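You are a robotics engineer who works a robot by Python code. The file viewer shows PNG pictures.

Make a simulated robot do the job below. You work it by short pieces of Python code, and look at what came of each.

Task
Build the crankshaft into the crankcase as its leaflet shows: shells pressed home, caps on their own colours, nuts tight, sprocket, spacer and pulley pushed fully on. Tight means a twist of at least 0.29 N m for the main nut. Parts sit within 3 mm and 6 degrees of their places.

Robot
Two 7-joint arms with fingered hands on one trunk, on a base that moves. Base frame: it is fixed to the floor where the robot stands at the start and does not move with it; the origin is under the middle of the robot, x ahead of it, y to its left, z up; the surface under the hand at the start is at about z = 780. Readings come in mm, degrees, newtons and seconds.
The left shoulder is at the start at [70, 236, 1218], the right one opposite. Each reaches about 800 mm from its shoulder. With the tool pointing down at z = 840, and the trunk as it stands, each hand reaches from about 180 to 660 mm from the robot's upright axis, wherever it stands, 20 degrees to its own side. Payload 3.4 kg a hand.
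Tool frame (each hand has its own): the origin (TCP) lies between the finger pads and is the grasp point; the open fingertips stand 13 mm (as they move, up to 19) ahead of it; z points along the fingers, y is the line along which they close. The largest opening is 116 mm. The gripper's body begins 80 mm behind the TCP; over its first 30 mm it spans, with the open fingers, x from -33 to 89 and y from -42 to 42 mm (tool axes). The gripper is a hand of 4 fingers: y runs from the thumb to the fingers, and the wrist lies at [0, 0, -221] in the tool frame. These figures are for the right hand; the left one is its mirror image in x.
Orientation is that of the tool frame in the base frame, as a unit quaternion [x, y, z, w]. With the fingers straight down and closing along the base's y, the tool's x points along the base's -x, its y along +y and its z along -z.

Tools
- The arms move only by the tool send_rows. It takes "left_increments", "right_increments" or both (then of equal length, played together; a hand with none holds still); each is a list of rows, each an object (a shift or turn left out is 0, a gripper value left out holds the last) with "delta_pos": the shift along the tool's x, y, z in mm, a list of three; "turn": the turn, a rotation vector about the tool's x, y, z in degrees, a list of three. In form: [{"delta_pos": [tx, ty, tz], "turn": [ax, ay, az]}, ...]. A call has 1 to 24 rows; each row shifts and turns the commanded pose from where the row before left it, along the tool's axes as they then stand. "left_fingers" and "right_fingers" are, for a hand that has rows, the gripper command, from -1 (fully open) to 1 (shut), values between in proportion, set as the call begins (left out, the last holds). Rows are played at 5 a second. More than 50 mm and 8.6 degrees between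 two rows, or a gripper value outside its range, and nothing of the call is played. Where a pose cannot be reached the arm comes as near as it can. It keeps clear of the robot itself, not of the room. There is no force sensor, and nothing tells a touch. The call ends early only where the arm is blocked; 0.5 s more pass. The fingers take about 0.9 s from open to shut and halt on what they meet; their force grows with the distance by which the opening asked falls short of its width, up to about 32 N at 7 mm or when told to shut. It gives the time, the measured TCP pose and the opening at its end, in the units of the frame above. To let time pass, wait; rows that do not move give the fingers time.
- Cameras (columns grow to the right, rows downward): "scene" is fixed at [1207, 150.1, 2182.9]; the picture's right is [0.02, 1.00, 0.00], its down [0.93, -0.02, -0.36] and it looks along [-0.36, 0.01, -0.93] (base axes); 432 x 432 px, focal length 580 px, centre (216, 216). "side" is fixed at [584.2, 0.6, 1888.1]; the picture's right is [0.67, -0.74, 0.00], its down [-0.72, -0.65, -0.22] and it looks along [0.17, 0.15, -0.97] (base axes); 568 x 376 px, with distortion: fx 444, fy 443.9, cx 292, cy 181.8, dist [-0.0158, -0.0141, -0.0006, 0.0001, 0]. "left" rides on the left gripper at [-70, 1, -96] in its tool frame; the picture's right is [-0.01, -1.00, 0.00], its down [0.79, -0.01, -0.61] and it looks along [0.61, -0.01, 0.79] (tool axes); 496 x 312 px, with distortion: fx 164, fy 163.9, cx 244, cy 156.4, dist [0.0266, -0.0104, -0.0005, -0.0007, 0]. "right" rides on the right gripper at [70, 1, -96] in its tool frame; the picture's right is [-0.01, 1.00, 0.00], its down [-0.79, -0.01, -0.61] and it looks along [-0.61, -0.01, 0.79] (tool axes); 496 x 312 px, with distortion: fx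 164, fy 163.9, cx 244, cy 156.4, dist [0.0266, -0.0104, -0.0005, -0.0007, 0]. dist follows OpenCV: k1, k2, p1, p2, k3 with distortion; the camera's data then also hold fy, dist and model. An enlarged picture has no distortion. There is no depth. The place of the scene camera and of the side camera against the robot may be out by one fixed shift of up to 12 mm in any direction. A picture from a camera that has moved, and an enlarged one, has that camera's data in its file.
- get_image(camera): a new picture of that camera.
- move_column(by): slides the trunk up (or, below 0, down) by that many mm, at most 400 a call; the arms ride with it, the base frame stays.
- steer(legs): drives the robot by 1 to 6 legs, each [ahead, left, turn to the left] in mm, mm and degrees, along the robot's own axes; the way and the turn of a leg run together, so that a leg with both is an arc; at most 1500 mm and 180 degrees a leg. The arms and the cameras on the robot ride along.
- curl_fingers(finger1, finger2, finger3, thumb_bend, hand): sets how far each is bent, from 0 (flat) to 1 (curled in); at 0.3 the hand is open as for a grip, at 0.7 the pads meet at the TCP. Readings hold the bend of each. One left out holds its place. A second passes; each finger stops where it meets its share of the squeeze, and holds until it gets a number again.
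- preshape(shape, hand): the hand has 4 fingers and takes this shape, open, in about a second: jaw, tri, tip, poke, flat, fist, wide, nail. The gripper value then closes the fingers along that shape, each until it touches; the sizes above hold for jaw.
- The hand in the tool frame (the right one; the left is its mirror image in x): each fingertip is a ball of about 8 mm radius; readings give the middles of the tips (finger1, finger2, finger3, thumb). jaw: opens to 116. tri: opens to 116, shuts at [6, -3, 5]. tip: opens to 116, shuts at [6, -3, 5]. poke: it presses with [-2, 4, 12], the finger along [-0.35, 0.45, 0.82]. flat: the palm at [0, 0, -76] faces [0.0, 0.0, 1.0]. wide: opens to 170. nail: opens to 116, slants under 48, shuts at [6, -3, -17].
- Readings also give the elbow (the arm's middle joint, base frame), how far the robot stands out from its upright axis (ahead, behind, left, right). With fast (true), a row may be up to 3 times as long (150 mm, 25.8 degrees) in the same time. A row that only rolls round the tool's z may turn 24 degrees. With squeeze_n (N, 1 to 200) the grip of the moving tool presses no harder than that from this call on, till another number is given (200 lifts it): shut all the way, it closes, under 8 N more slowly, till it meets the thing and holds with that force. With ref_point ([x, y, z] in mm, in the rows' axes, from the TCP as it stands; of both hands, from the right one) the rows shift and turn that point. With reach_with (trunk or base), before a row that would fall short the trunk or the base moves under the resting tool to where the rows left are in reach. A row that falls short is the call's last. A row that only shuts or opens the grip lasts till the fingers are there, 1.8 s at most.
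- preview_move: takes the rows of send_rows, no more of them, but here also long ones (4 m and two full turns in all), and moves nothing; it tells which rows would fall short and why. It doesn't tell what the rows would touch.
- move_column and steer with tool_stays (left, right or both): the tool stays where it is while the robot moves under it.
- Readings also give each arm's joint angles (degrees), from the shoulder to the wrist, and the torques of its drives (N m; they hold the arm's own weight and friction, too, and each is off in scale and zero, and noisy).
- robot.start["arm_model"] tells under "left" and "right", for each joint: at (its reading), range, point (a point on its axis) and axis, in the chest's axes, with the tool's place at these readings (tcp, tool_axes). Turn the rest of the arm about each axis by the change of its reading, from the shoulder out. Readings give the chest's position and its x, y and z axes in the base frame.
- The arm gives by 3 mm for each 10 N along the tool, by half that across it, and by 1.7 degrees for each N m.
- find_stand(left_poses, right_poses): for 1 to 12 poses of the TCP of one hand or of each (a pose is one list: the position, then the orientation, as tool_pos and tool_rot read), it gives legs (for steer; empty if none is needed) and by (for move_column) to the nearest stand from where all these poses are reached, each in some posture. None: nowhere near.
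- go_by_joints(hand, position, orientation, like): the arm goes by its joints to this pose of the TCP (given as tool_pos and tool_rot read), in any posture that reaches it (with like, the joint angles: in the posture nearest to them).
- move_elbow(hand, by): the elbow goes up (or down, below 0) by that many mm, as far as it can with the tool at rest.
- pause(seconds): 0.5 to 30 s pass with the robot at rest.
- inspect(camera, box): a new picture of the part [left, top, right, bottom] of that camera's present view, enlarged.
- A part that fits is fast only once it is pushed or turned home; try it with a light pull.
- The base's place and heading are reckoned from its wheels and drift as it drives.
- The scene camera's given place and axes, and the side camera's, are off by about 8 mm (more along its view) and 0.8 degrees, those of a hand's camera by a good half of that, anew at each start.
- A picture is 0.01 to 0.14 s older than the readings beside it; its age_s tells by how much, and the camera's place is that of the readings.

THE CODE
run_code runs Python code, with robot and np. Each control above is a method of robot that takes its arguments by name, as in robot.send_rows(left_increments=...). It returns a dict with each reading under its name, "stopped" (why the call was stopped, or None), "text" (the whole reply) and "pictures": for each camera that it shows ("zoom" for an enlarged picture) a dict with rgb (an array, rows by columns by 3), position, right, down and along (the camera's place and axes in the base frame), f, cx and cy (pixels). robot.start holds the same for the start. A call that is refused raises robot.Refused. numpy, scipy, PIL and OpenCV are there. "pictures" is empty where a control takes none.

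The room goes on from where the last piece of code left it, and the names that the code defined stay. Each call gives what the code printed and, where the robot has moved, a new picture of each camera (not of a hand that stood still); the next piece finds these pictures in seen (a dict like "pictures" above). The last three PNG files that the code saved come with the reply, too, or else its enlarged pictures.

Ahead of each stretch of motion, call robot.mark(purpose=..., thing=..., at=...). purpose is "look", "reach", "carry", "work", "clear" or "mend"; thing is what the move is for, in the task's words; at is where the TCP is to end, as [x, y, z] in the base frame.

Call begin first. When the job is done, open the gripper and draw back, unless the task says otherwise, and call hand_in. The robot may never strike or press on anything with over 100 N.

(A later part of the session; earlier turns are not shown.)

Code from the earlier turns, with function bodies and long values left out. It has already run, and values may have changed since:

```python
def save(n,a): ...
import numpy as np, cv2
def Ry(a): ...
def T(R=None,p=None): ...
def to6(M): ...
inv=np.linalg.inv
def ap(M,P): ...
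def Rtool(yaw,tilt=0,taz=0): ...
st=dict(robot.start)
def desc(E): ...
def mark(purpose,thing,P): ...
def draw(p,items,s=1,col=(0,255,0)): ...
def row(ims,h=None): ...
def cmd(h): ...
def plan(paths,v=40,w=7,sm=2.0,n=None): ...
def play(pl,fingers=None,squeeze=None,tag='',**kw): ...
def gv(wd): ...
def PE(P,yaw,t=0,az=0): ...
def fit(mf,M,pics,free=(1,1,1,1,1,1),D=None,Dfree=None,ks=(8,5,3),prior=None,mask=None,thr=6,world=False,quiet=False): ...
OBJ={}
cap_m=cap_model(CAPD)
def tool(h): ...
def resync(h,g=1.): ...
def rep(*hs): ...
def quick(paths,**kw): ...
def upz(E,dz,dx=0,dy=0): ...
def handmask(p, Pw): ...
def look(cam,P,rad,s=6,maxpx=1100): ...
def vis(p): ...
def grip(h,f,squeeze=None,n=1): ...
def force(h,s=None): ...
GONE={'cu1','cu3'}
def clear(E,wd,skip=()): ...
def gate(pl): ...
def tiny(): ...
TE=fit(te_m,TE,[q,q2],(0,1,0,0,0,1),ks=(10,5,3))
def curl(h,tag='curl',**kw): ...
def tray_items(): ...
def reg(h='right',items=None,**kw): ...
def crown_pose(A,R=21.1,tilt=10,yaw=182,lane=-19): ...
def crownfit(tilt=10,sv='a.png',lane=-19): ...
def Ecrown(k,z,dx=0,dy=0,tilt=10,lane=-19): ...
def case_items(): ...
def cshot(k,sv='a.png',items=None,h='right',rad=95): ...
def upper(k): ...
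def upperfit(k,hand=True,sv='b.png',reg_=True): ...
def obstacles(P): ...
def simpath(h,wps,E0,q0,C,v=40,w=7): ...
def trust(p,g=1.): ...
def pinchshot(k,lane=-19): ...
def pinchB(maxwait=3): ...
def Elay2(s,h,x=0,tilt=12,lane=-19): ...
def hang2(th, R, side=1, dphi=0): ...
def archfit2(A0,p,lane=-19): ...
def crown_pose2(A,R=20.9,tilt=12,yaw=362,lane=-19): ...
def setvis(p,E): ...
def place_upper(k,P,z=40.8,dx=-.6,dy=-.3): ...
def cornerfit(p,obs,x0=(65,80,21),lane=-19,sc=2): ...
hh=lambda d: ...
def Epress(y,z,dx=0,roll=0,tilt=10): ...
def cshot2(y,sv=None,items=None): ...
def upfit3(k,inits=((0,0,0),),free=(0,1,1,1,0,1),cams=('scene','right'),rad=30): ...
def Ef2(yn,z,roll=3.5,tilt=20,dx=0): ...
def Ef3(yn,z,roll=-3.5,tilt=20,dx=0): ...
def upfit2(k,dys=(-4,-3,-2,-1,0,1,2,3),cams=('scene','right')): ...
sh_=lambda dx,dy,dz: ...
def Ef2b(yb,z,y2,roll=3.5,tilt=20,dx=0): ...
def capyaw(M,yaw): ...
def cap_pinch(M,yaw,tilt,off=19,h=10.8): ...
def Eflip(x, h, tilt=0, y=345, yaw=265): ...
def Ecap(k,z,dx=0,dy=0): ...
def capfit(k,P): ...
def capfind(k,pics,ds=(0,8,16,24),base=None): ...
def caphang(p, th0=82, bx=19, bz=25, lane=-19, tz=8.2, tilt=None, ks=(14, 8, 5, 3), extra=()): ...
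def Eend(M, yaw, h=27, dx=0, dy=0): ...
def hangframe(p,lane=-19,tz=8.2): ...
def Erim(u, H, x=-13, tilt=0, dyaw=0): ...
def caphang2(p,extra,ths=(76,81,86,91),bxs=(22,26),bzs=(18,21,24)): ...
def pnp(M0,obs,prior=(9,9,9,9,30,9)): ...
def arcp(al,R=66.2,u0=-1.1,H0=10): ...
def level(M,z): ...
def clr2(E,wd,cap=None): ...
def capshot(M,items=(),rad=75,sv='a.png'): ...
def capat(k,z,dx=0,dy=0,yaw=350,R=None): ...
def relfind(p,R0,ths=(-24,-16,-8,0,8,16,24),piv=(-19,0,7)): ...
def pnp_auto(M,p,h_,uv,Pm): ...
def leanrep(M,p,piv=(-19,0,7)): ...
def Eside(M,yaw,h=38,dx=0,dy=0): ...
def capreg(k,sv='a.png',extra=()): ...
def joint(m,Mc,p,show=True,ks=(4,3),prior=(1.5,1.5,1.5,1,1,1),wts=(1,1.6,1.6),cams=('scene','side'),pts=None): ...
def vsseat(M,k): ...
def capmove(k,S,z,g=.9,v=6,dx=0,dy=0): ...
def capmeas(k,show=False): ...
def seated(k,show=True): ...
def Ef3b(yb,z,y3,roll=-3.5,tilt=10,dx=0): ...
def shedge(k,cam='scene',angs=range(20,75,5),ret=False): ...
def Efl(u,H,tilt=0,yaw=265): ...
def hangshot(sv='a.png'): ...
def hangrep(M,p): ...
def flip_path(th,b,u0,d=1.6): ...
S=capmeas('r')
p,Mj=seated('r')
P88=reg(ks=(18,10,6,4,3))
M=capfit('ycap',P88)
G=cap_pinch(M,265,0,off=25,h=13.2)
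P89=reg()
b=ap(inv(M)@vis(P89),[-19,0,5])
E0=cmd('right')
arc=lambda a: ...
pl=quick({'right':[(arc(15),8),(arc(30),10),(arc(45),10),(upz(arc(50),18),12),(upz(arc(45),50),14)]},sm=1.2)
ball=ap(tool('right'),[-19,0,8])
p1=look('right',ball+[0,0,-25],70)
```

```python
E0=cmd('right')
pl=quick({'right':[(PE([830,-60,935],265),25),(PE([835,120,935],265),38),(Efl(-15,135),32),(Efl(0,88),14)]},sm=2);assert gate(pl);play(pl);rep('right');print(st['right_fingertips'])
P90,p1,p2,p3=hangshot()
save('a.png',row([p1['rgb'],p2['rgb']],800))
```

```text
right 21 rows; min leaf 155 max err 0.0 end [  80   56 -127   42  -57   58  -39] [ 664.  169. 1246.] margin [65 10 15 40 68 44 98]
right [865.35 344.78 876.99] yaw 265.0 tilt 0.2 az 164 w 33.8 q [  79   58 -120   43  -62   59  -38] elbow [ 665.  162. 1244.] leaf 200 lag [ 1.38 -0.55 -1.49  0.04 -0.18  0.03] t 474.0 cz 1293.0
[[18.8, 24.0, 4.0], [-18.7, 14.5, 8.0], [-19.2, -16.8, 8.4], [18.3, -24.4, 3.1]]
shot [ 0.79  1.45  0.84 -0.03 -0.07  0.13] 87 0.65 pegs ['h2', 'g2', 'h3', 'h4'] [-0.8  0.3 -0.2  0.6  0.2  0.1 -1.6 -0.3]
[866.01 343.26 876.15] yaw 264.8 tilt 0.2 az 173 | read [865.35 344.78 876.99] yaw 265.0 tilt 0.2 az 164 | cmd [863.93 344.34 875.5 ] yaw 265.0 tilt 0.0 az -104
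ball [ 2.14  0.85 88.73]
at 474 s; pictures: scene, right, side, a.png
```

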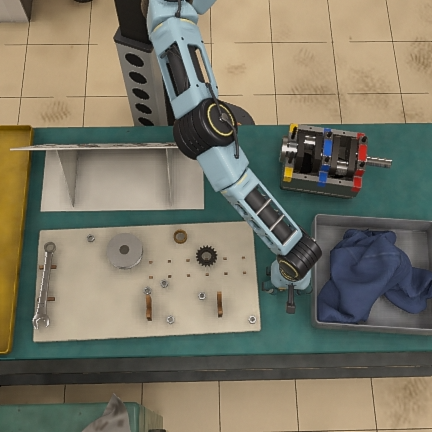

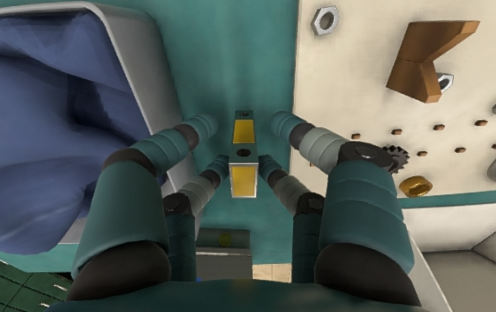

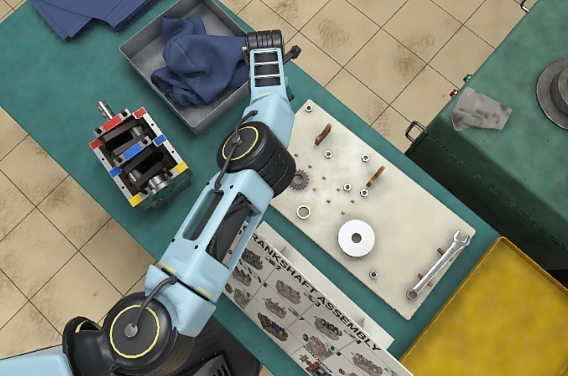

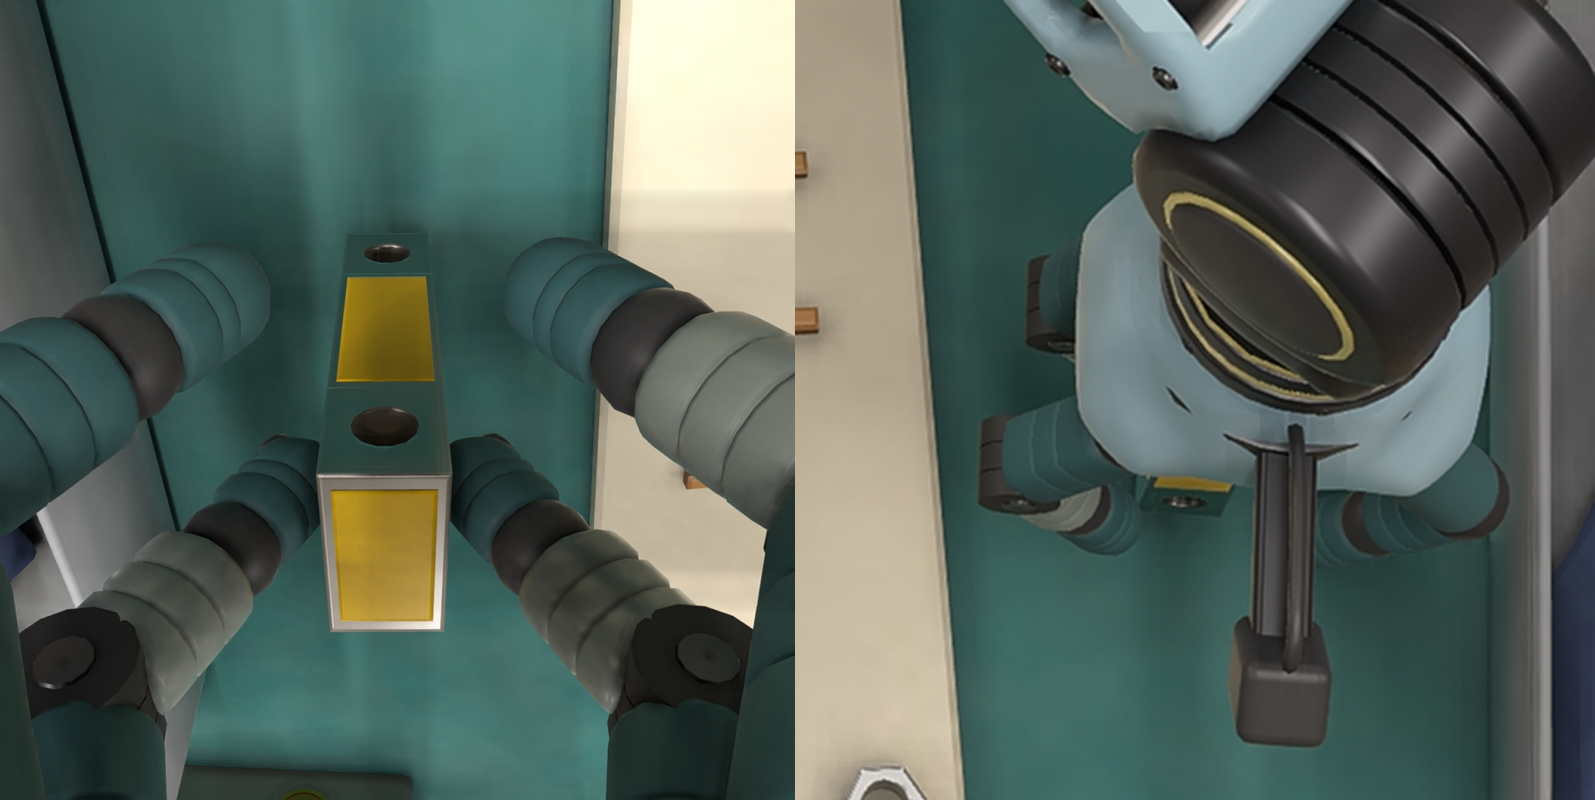

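```python
M_=hangframe(p1)@T(Ry(90))@T(None,[-27,0,-22])
Mh=pnp(M_,[(p1,800,[[-46,-10,36],[-46,10,36],[46,-10,36],[46,10,36],[46,-10,0],[46,10,0]],[(347,235),(427,234),(317,476),(452,475),(330,632),(443,631)])]);hangrep(Mh,p1)
Mh=fit(cap_m,Mh,[p1],ks=(5,3),prior=[1,1,1,1,1,1],mask=handmask);th,b=hangrep(Mh,p1)
save('a.png',row([draw(p,[(cap_m,Mh)]) for p in(p1,p2)],500))
```

```text
res 1.0
angle 90.0 ball in cap [30.5  0.7 20.6] feet [[-18.5, 0.2, 12.2], [17.5, -0.0, 12.2]]
  fit [-0.01 -0.    0.01  0.25 -0.02  0.2 ] sd [0.89 1.   0.84 0.91 0.7  0.96] n [8] med [0.25]
angle 89.9 ball in cap [30.5  0.7 20.6] feet [[-18.5, 0.4, 12.2], [17.5, 0.3, 12.2]]
at 474 s; pictures: a.png
```

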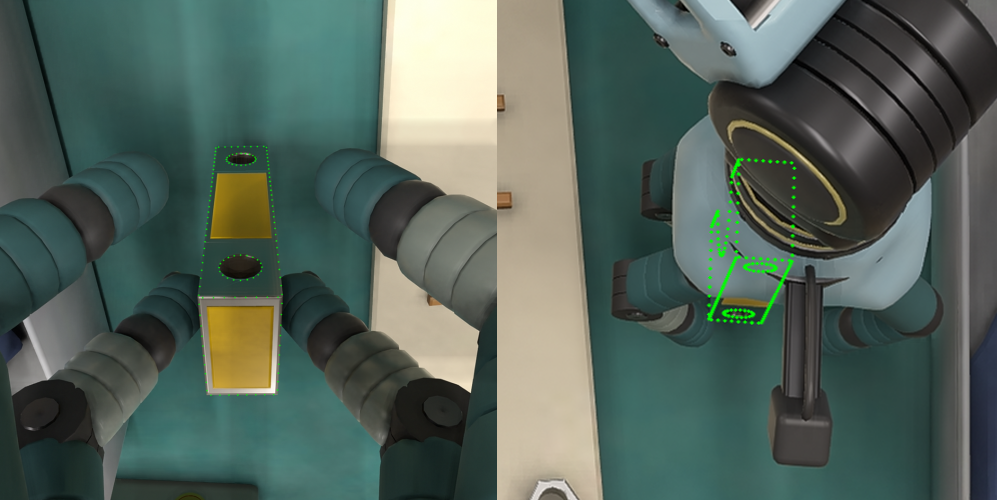

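```python
trust(P90,.6)
def Etr(u,H): return TE@T(None,[40,-14.5,0])@T(Rtool(270),[u,0,H])@T(None,[19,0,-8])   # u from the foot's corner
L=46+b[0];R2=np.hypot(L,b[2]);a2=np.degrees(np.arctan2(b[2],L));print(L,R2,a2,desc(Etr(b[2],L)),clr2(Etr(-L,b[2]),32))
P=[((R2-d)*np.sin(np.radians(a)),(R2-d)*np.cos(np.radians(a))) for a,d in((a2,1.8),(7,2),(-2,2),(-12,2),(-22,1.8),(-32,1.6))]
Ec=cmd('right')
pl=quick({'right':[(upz(Ec,14,5,-8),12),(Etr(b[2],95),18),(Etr(b[2],81),8),(Etr(*P[0]),4)]+[(Etr(*x),8) for x in P[1:]]},sm=1);assert gate(pl);play(pl);rep('right');print(st['right_fingertips'],force('right').round(1))
P91,p1,p2,p3=hangshot()
M_=hangframe(p1)@T(Ry(90+32+a2))@T(None,[-b[0]+1,0,-b[2]]);save('a.png',row([draw(p1,[(cap_m,M_)]),draw(p2,[(cap_m,M_)])],800))
```

```text
76.53474662735641 79.26108164829147 15.071276399603247 [915.01 276.76 874.53] yaw 271.8 tilt 0.0 az 0 {'tray': 13.8, 'bench': 23.8, 'rest196': 35.6, 'spr': 50.7}
right 18 rows; min leaf 181 max err 0.0 end [  81   72 -123   61  -70   53  -40] [ 678.   97. 1260.] margin [ 89  75  24  22  94  52 110]
right [852.12 276.19 869.34] yaw 271.5 tilt 0.1 az -45 w 33.8 q [  81   73 -120   62  -72   54  -39] elbow [ 674.   93. 1261.] leaf 204 lag [-1.11 -1.39 -5.48 -0.1   0.1   0.32] t 478.1 cz 1293.1
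[[18.8, 24.0, 4.0], [-18.7, 14.5, 8.0], [-19.2, -16.8, 8.4], [18.3, -24.4, 3.1]] [1.2 0.  6.3 0.1 0.3 0.1]
shot [-0.64  0.49  0.15 -0.    0.19  0.01] 125 0.4 pegs ['g0', 'h1', 'g1', 'h2', 'g4', 'h5'] [-1.5 -0.4 -1.4 -1.  -1.2 -0.6 -2.3 -0.7  0.4 -0.3 -5.  -2.1]
[851.49 275.68 869.19] yaw 271.5 tilt 0.3 az -19 | read [852.12 276.19 869.34] yaw 271.5 tilt 0.1 az -45 | cmd [853.27 274.84 863.86] yaw 271.8 tilt 0.0 az -104
ball [-6.24 71.64 81.59]
at 478 s; pictures: scene, right, side, a.png
```

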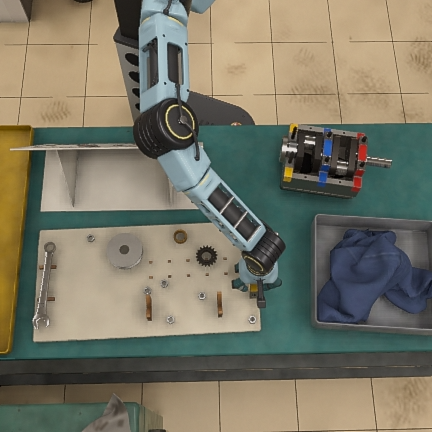

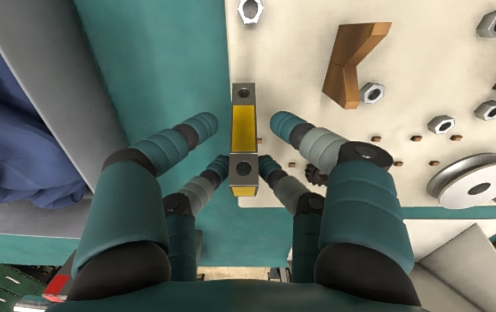

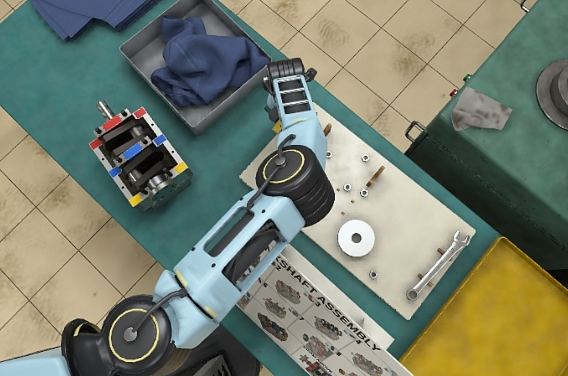

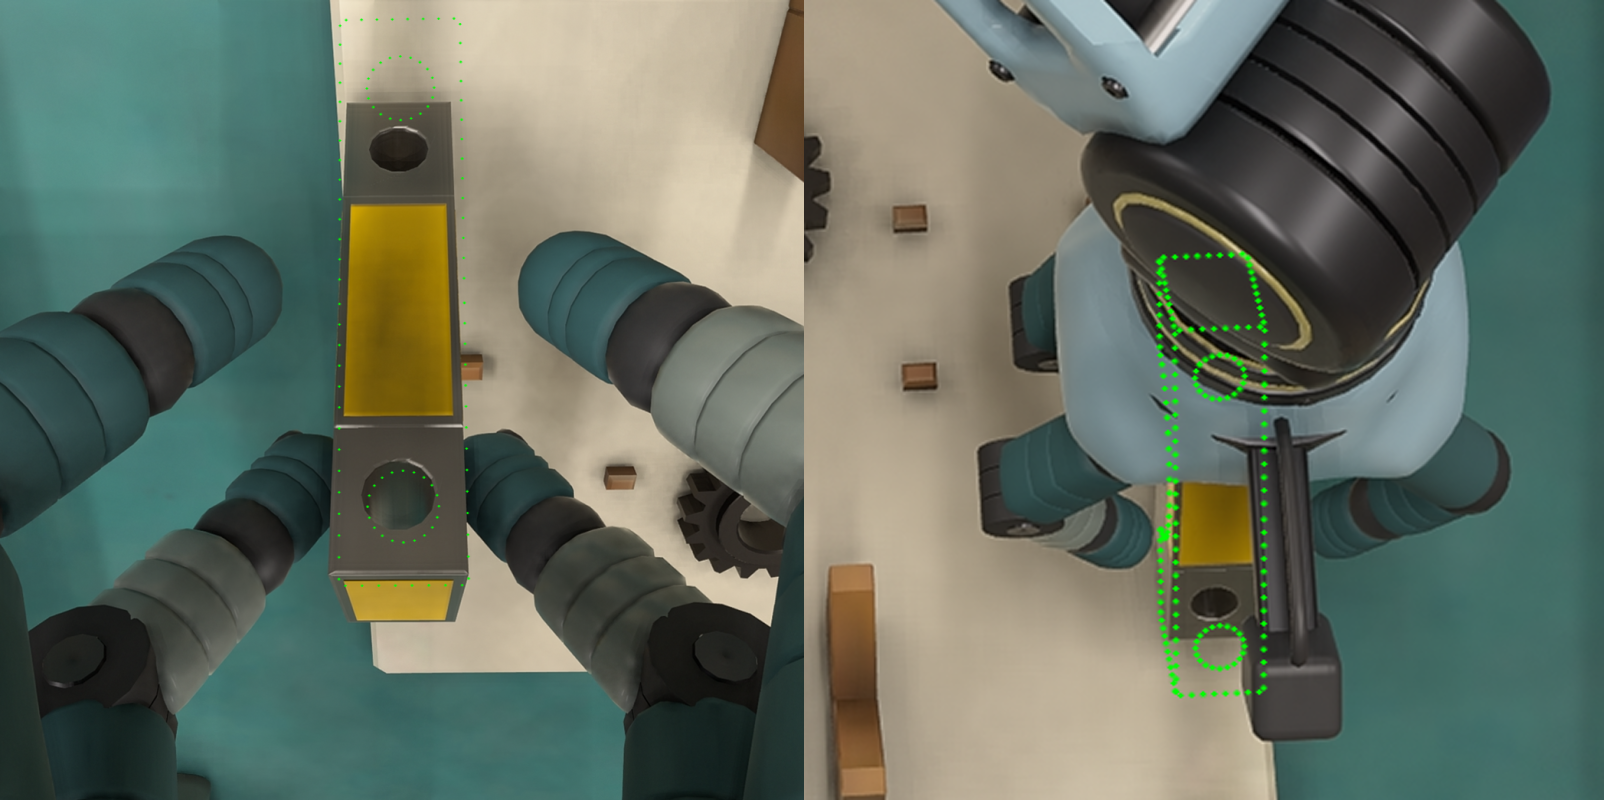

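```python
Mh=pnp(M_,[(p1,800,[[-46,-10,36],[-46,10,36],[46,-10,36],[46,10,36],[46,-10,0],[46,10,0]],[(347,102),(451,102),(329,574),(467,573),(345,623),(457,622)])])
Mh=fit(cap_m,Mh,[p1],ks=(5,3),prior=[1,1,1,1,1,1],mask=handmask);th,b=hangrep(Mh,p1)
F0=TE@T(None,[40,-14.5,0]);ft=ap(inv(F0)@Mh,[-46,0,0]);bl=ap(inv(F0)@vis(p1),[-19,0,8]);print(ft,bl,np.linalg.norm(ft-bl))
save('a.png',row([draw(p,[(cap_m,Mh)]) for p in(p1,p2)],500))
```

```text
res 2.6
  fit [-0.23  0.08 -0.31  0.    0.37  0.05] sd [0.11 0.1  0.15 0.18 0.13 0.05] n [99] med [0.53]
angle 118.9 ball in cap [25.3  0.6 18.4] feet [[11.9, -69.1, 10.3], [43.2, -65.6, 27.7]]
[-24.52   1.39  -0.23] [-42.87   0.99  71.09] 73.6490091360266
at 478 s; pictures: a.png
```

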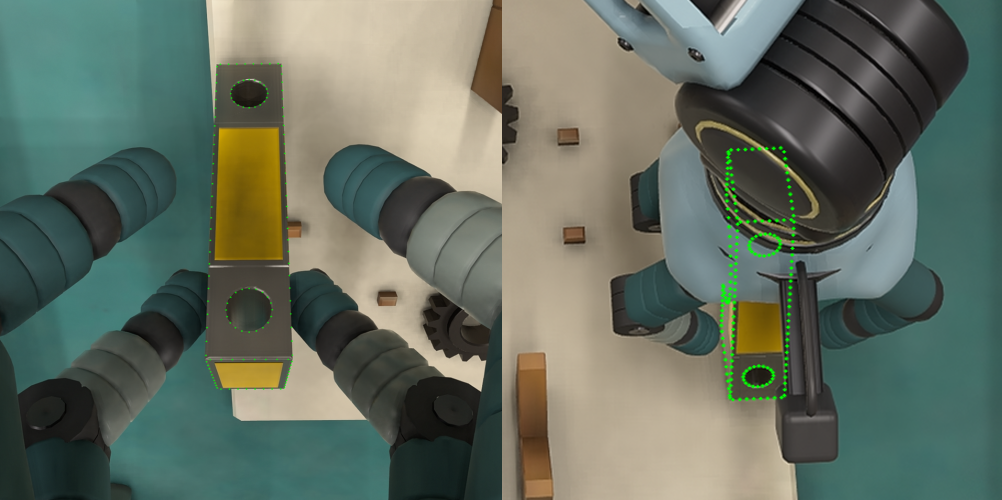

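```python
uf=ft[0]+1.2;R2=73.6
P=[(uf-(R2-d)*np.sin(np.radians(a)),(R2-d)*np.cos(np.radians(a))) for a,d in((17,2.2),(27,1.8),(38,1.4),(49,1),(60,.6),(69,.3),(74.8,0))];print(np.round(P,1))
pl=quick({'right':[Etr(*x) for x in P]},v=9,sm=1.1);assert gate(pl);play(pl);rep('right');print(st['right_fingertips'],force('right').round(1))
p=look('right',ap(tool('right'),[8,0,0]),75);M_=hangframe(p,tz=8)@T(Ry(179))@T(None,[-26,0,-19])
Mh=fit(cap_m,M_,[p],ks=(16,9,5,3),prior=[3,3,3,1,2,1],mask=handmask);print(to6(Mh));save('a.png',cv2.resize(draw(p,[(cap_m,Mh)]),None,fx=.7,fy=.7))
```

```text
[[-44.2  68.3]
 [-55.9  64. ]
 [-67.8  56.9]
 [-78.1  47.6]
 [-86.5  36.5]
 [-91.8  26.3]
 [-94.3  19.3]]
right 10 rows; min leaf 169 max err 0.0 end [  76   72 -124   71  -76   44  -29] [ 675.   94. 1251.] margin [ 90  72  23  60  87  62 132]
right [800.91 274.83 817.97] yaw 271.5 tilt 0.2 az -22 w 33.8 q [  76   73 -123   72  -78   45  -28] elbow [ 675.   90. 1252.] leaf 169 lag [ 0.85 -1.63 -0.67 -0.1   0.23  0.29] t 480.7 cz 1291.5
[[18.8, 24.0, 4.0], [-18.7, 14.5, 8.0], [-19.2, -16.8, 8.4], [18.3, -24.4, 3.1]] [-1.2 -0.5  2.8 -0.2 -0.4 -0. ]
  fit [-1.51  0.92 -0.47  2.69  1.48  0.19] sd [0.07 0.21 0.13 0.34 0.1  0.08] n [85] med [0.58]
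[ 809.13  274.11  789.95    0.81   -4.18 -178.24]
at 481 s; pictures: scene, right, side, a.png
```

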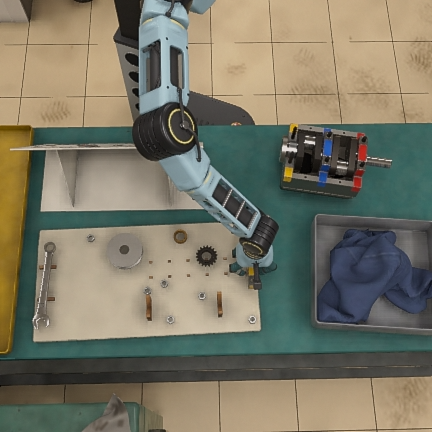

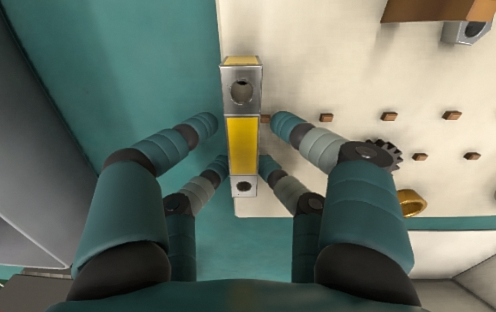

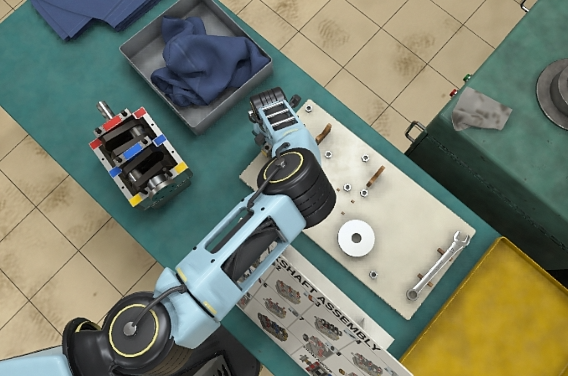

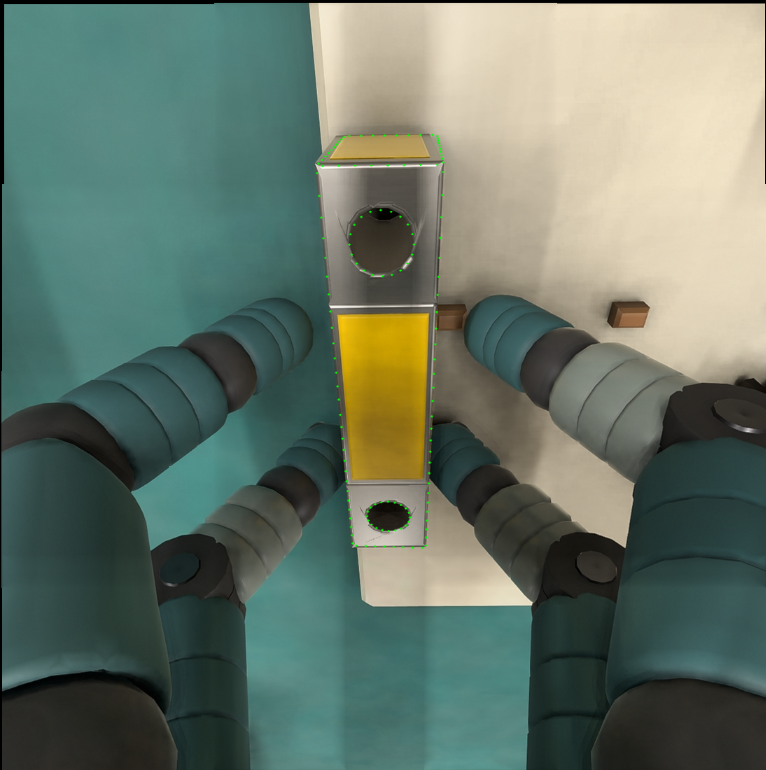

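```python
CAPU=level(Mh,790);Ec=cmd('right');Rr=inv(vis(p))@CAPU;print(Rr[:3,3])
G=Ec@T(None,Rr[:3,3]-[0.5,0,36.6])
mark('reach','yellow cap',G[:3,3])
pl=plan({'right':[G]},v=7,sm=.8);pl['right']=[Ec,Ec]+pl['right'];play(pl,{'right':gv(34)})
p,Mr=capshot(CAPU);print(st['right_fingertips'])
```

```text
[ 8.09  0.89 28.  ]
  fit [ 1.04  0.26 -0.95  2.33 -0.4  -0.08] sd [0.07 0.31 0.13 0.5  0.09 0.06] n [90] med [0.5]
cap in tool [  1.35  -0.75  36.34   0.34 179.4   -3.43]
[[18.8, 24.8, 4.2], [-19.0, 25.5, 4.5], [-19.3, -26.7, 5.4], [17.3, -24.9, 4.3]]
at 483 s; pictures: scene, right, side, a.png
```

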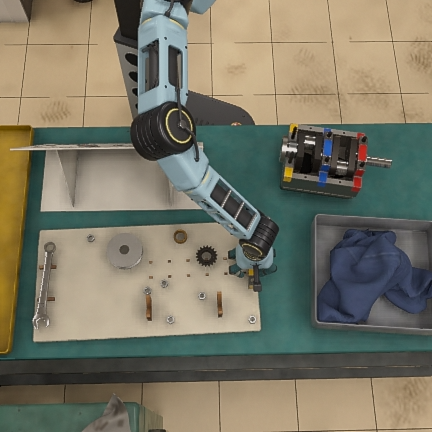

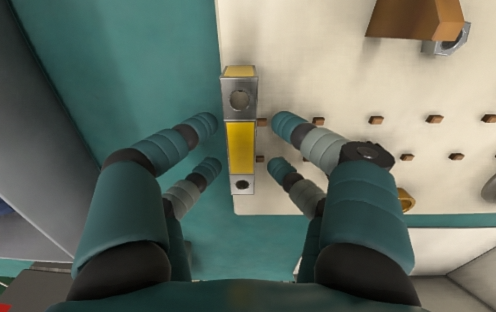

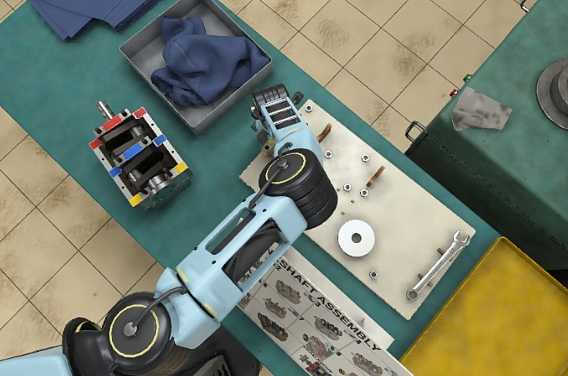

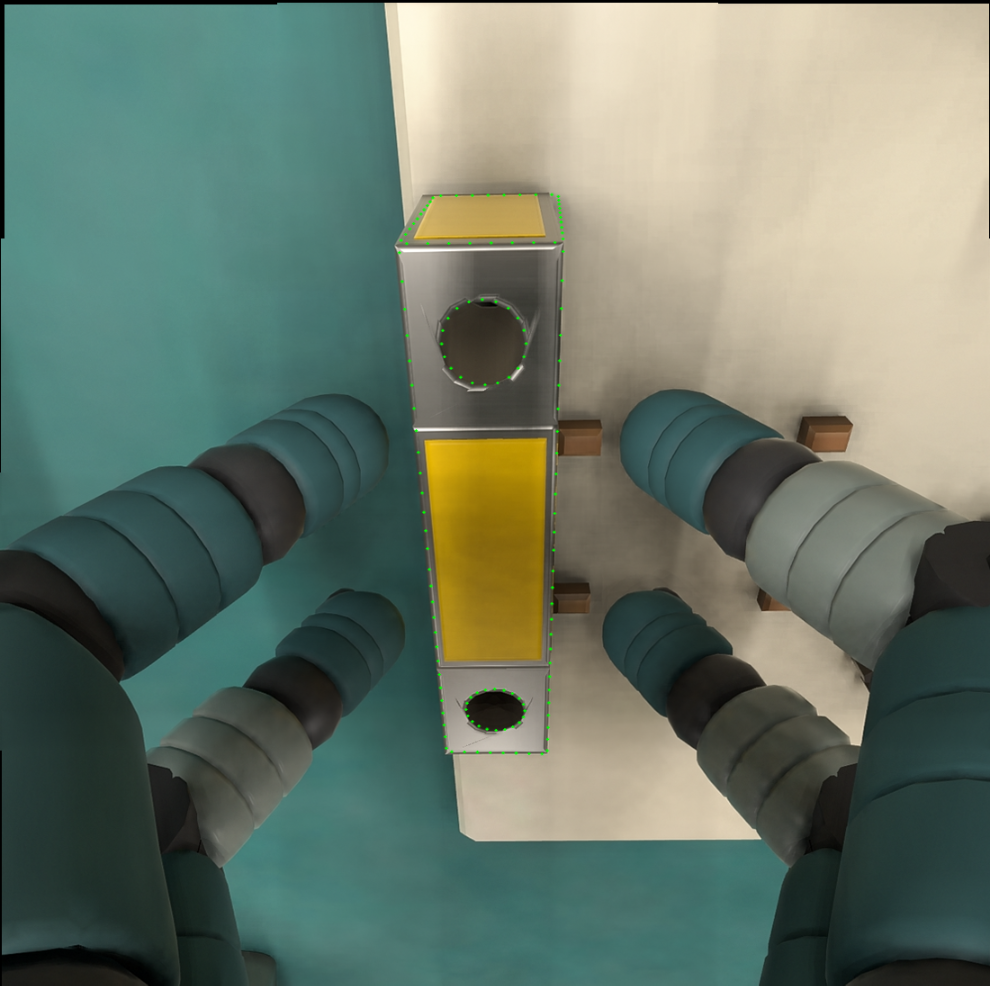

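```python
E=cmd('right')@T(None,[0,-1.6,0]);play({'right':[E,E]},{'right':1},200);print(st['right_fingertips'],st['right_grip_width'])
p,Mr=capshot(CAPU,sv=None);REL=inv(vis(p))@Mr;assert REL[2,3]<38.6
resync('right',.5);Ec=cmd('right');E1=capat('y',58,yaw=260)
mark('carry','yellow cap',capat('y',10,yaw=260)[:3,3])
wp=[(upz(Ec,40),14),(upz(Ec,120,-15,10),28),(PE([660,340,1012],264),30),(upz(E1,14,14,-5),22),(E1,10)]
pl=quick({'right':wp},sm=2);assert gate(pl)
play(pl);rep('right');print(st['right_fingertips'])
S=capmeas('y',True)
```

```text
[[19.8, 16.8, 4.3], [-19.5, 17.3, 4.7], [-18.8, -16.9, 4.8], [18.6, -17.9, 5.0]] 17.7
  fit [ 1.04  0.19 -1.17  2.6  -0.31 -0.06] sd [0.08 0.24 0.14 0.4  0.1  0.07] n [82] med [0.65]
cap in tool [  0.24   1.33  36.48   0.29 179.43  -3.84]
right 21 rows; min leaf 176 max err 0.0 end [  96   70 -112  127 -100   75   47] [ 678.  117. 1293.] margin [ 71  58  25  17  64  36 125]
right [531.82 378.06 995.3 ] yaw 259.8 tilt 2.5 az 70 w 17.7 q [  93   71 -108  127 -101   76   47] elbow [ 678.  112. 1286.] leaf 219 lag [ 1.05  0.89 -0.74  0.03 -0.08  0.06] t 489.2 cz 1291.3
[[18.7, 14.2, 4.3], [-19.0, 14.9, 4.3], [-18.3, -14.4, 3.7], [19.2, -13.7, 3.5]]
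shot [-1.09 -1.68 -0.62 -0.09 -0.03 -0.01] 257 0.36 pegs [] []
cap in tool [ 0.59  1.03 35.6 ] cap vs seat [ 0.21  0.95 60.29  0.51 -0.48 -0.16] lag [-0.04 -0.79 -1.37 -0.06 -0.11  0.05]
joint [ 0.09 -0.94 -0.09 -1.69 -0.07 -0.13] [103, 64, 36] case shifts [[-0.01, 0.02, -0.03], [-0.02, 0.01, 0.01]]
=> cap vs seat [ 0.13  1.9  60.21  2.2  -0.42 -0.28] in tool [ 0.5  0.1 35.7] F [-1.  -1.4 -1.7]
at 489 s; pictures: scene, right, side, a.png, b.png
```

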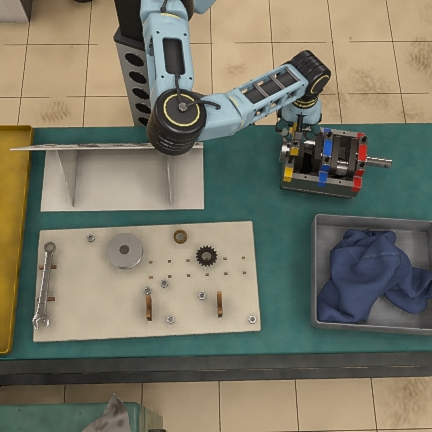

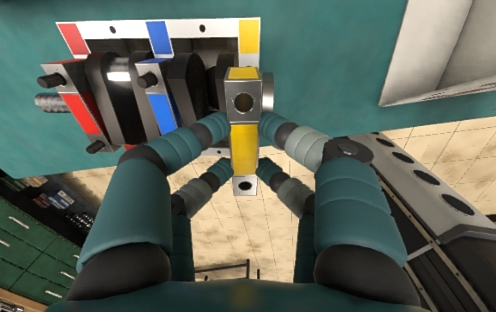

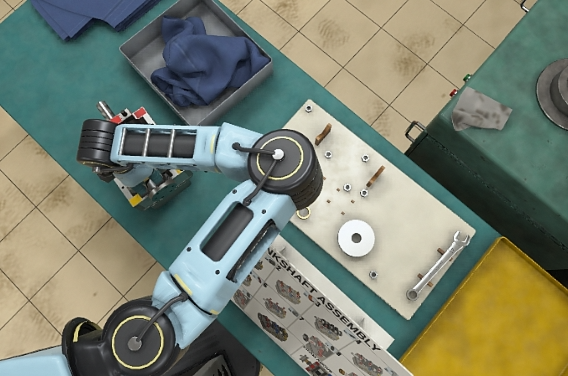

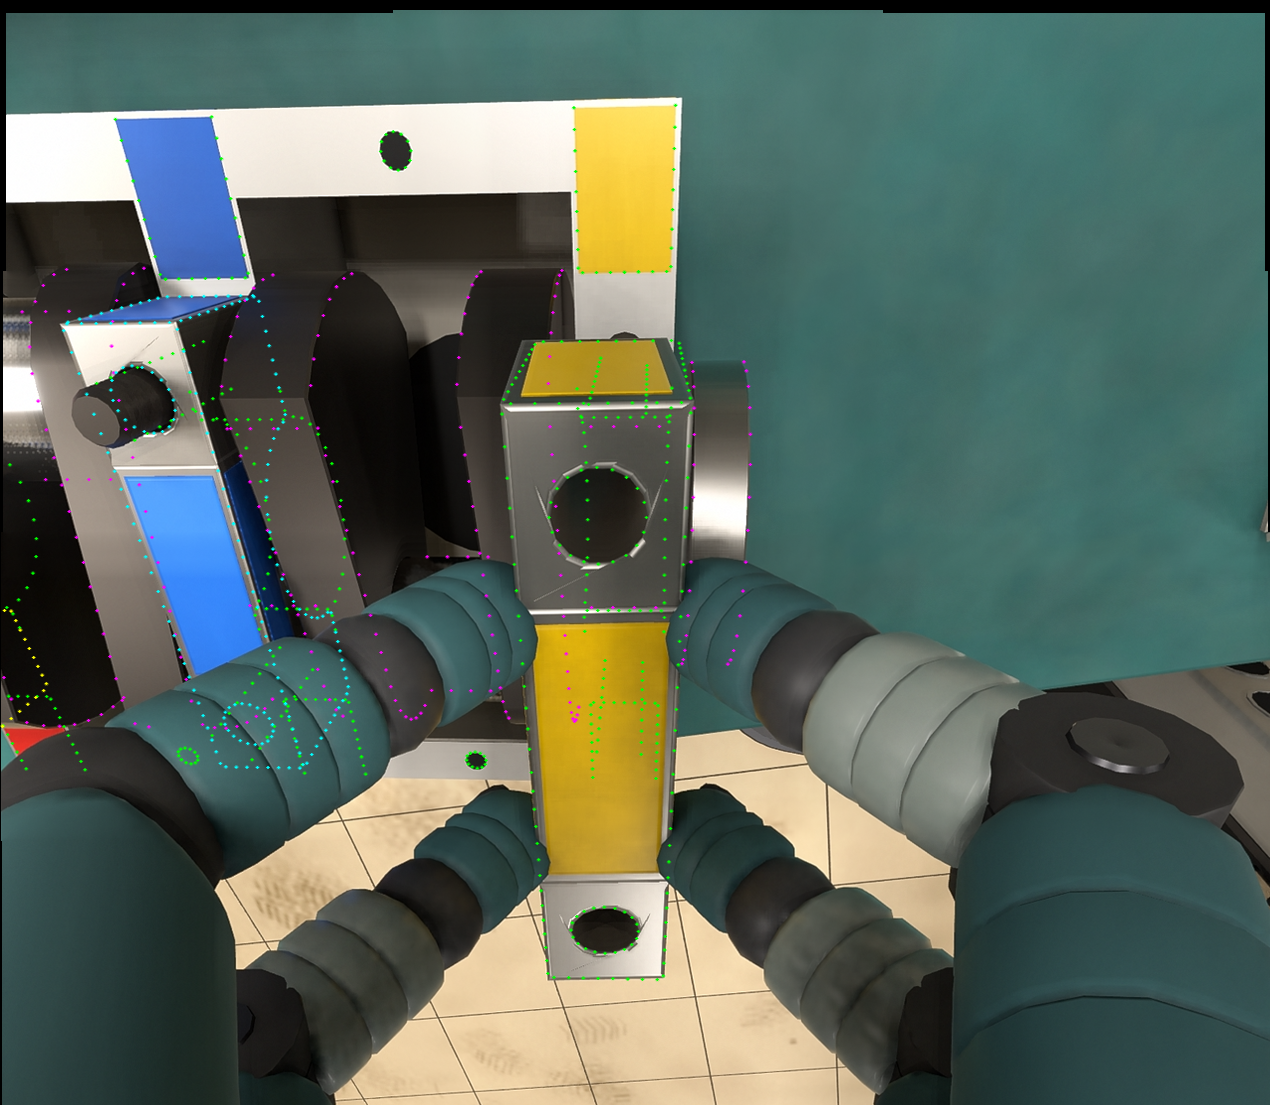

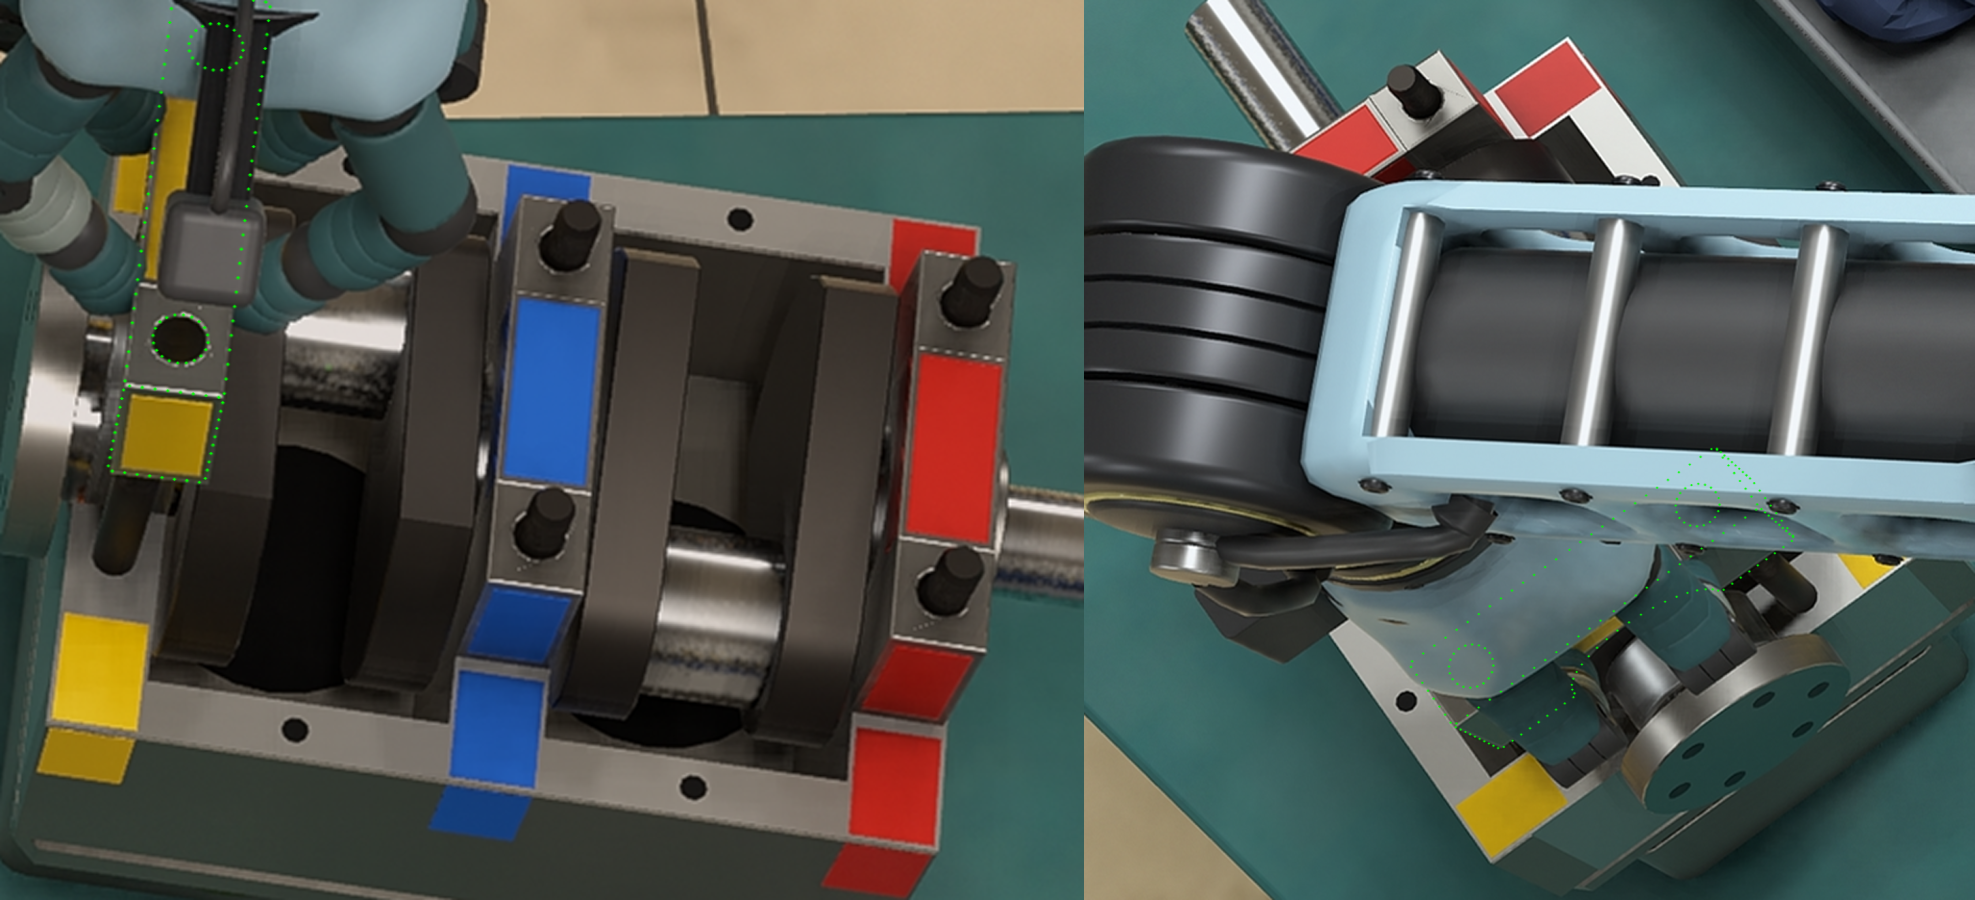

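```python
REL=T(np.round(REL[:3,:3]),[.5,-.4,35.7])
p,R,S=capreg('y',sv='a.png');Mj=joint(cap_m,vis(p)@R,p,False,cams=('scene',));S=vsseat(Mj,'y');print(to6(S));REL=inv(vis(p))@Mj;print(to6(REL))
```

```text
shot [-1.1  -1.7  -0.62 -0.1  -0.03 -0.01] 253 0.36 pegs [] []
cap in tool [ 1.07 -0.84 34.93] cap vs seat [ 0.7   2.81 61.05  3.55 -0.87 -0.2 ] lag [-0.04 -0.81 -1.37 -0.07 -0.11  0.05]
joint [-0.05  0.1   0.04  0.06  0.04  0.03] [112, 62] case shifts [[-0.01, 0.02, -0.03]]
[ 0.75  2.7  61.08  3.48 -0.91 -0.17]
[   1.12   -0.74   34.89   -0.11 -179.5    -1.72]
at 489 s; pictures: a.png
```

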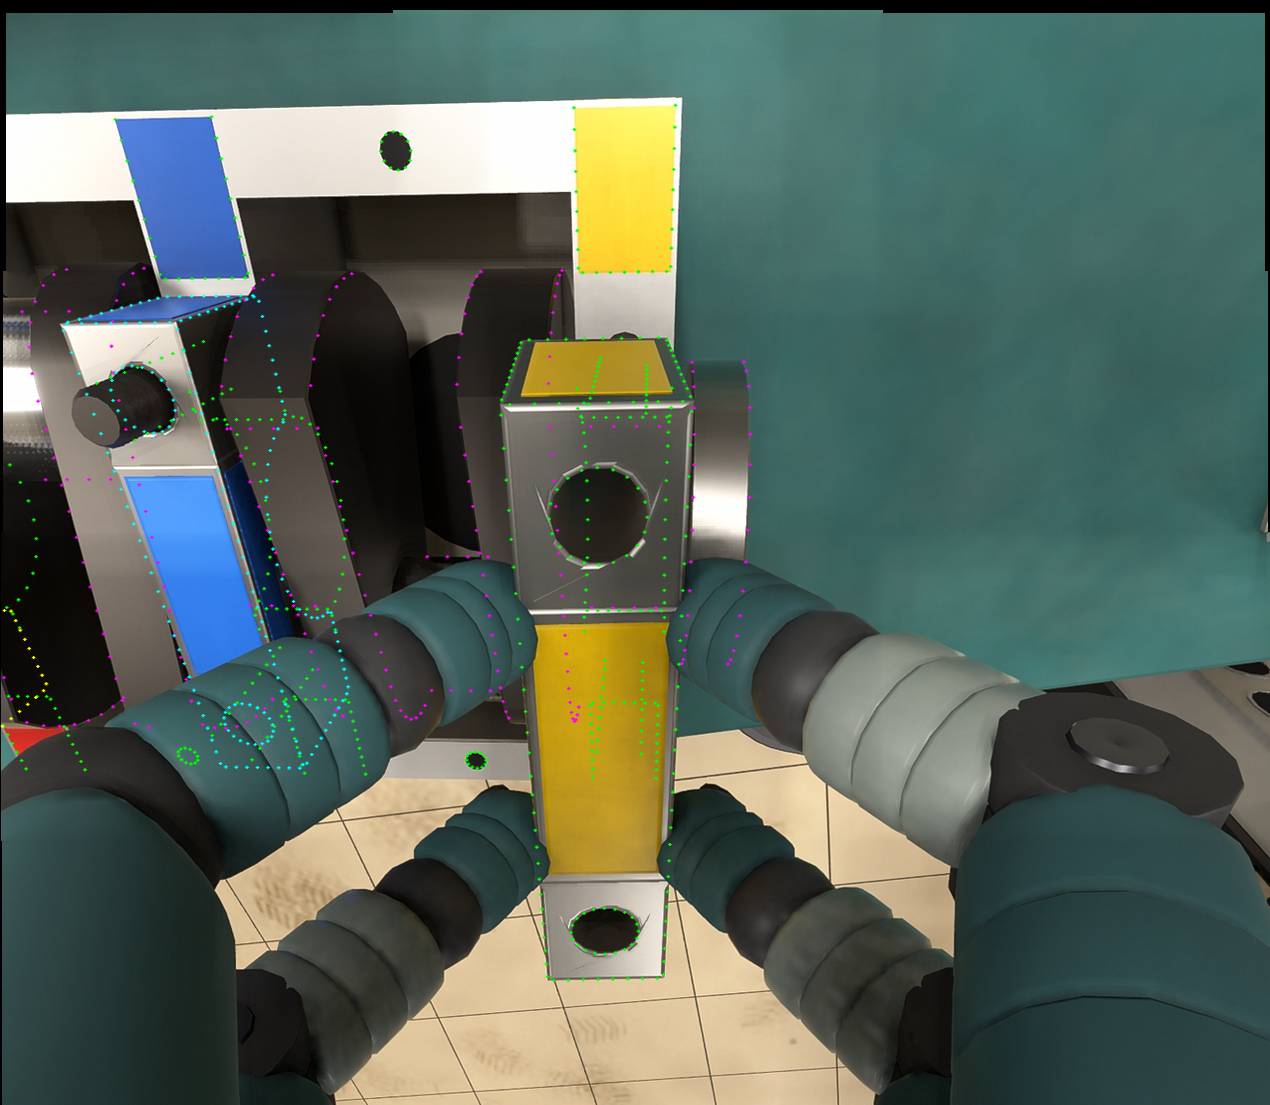

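```python
def capmeas(k,show=False,cams=('scene',)):
    p,R,S=capreg(k,sv='a.png' if show else None);Mj=joint(cap_m,vis(p)@R,p,False,cams=cams);S=vsseat(Mj,k);print('=> cap vs seat',to6(S),'in tool',(inv(vis(p))@Mj)[:3,3].round(1),'F',force('right')[:3].round(1));return S
capmove('y',S,53.8,.9);S=capmeas('y')
s=to6(S)
if np.abs(s[:2]).max()>.55: capmove('y',S,52.5,.8,v=3);S=capmeas('y');s=to6(S)
assert np.abs(s[:2]).max()<.7
capmove('y',S,44,.7,v=4);S=capmeas('y',True)
```

```text
shot [-0.89 -0.31 -0.37 -0.2  -0.03  0.03] 249 0.41 pegs [] []
cap in tool [ 1.09 -0.84 34.91] cap vs seat [ 0.25  0.41 54.03  0.26 -0.02 -0.12] lag [ 0.23 -1.02 -1.61 -0.34 -0.23  0.21]
joint [-0.04  0.26  0.01  0.39  0.06  0.02] [109, 89] case shifts [[0.0, 0.01, -0.03]]
=> cap vs seat [ 0.29  0.16 54.03 -0.13 -0.07 -0.1 ] in tool [ 1.1 -0.6 34.9] F [-1.3  0.3 -2.4]
shot [-0.91 -1.16 -0.42 -0.1  -0.02  0.05] 242 0.36 pegs [] []
cap in tool [ 1.08 -0.91 34.87] cap vs seat [-0.13  0.68 43.55  0.5  -0.18 -0.12] lag [ 0.04 -1.3  -1.14 -0.29 -0.18  0.29]
joint [-0.05  0.29  0.03  0.46  0.03  0.03] [106, 93] case shifts [[0.01, 0.02, -0.03]]
=> cap vs seat [-0.08  0.39 43.57  0.04 -0.22 -0.09] in tool [ 1.1 -0.6 34.8] F [ 0.5  0.7 -2.6]
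at 491 s; pictures: scene, right, side, a.png
```

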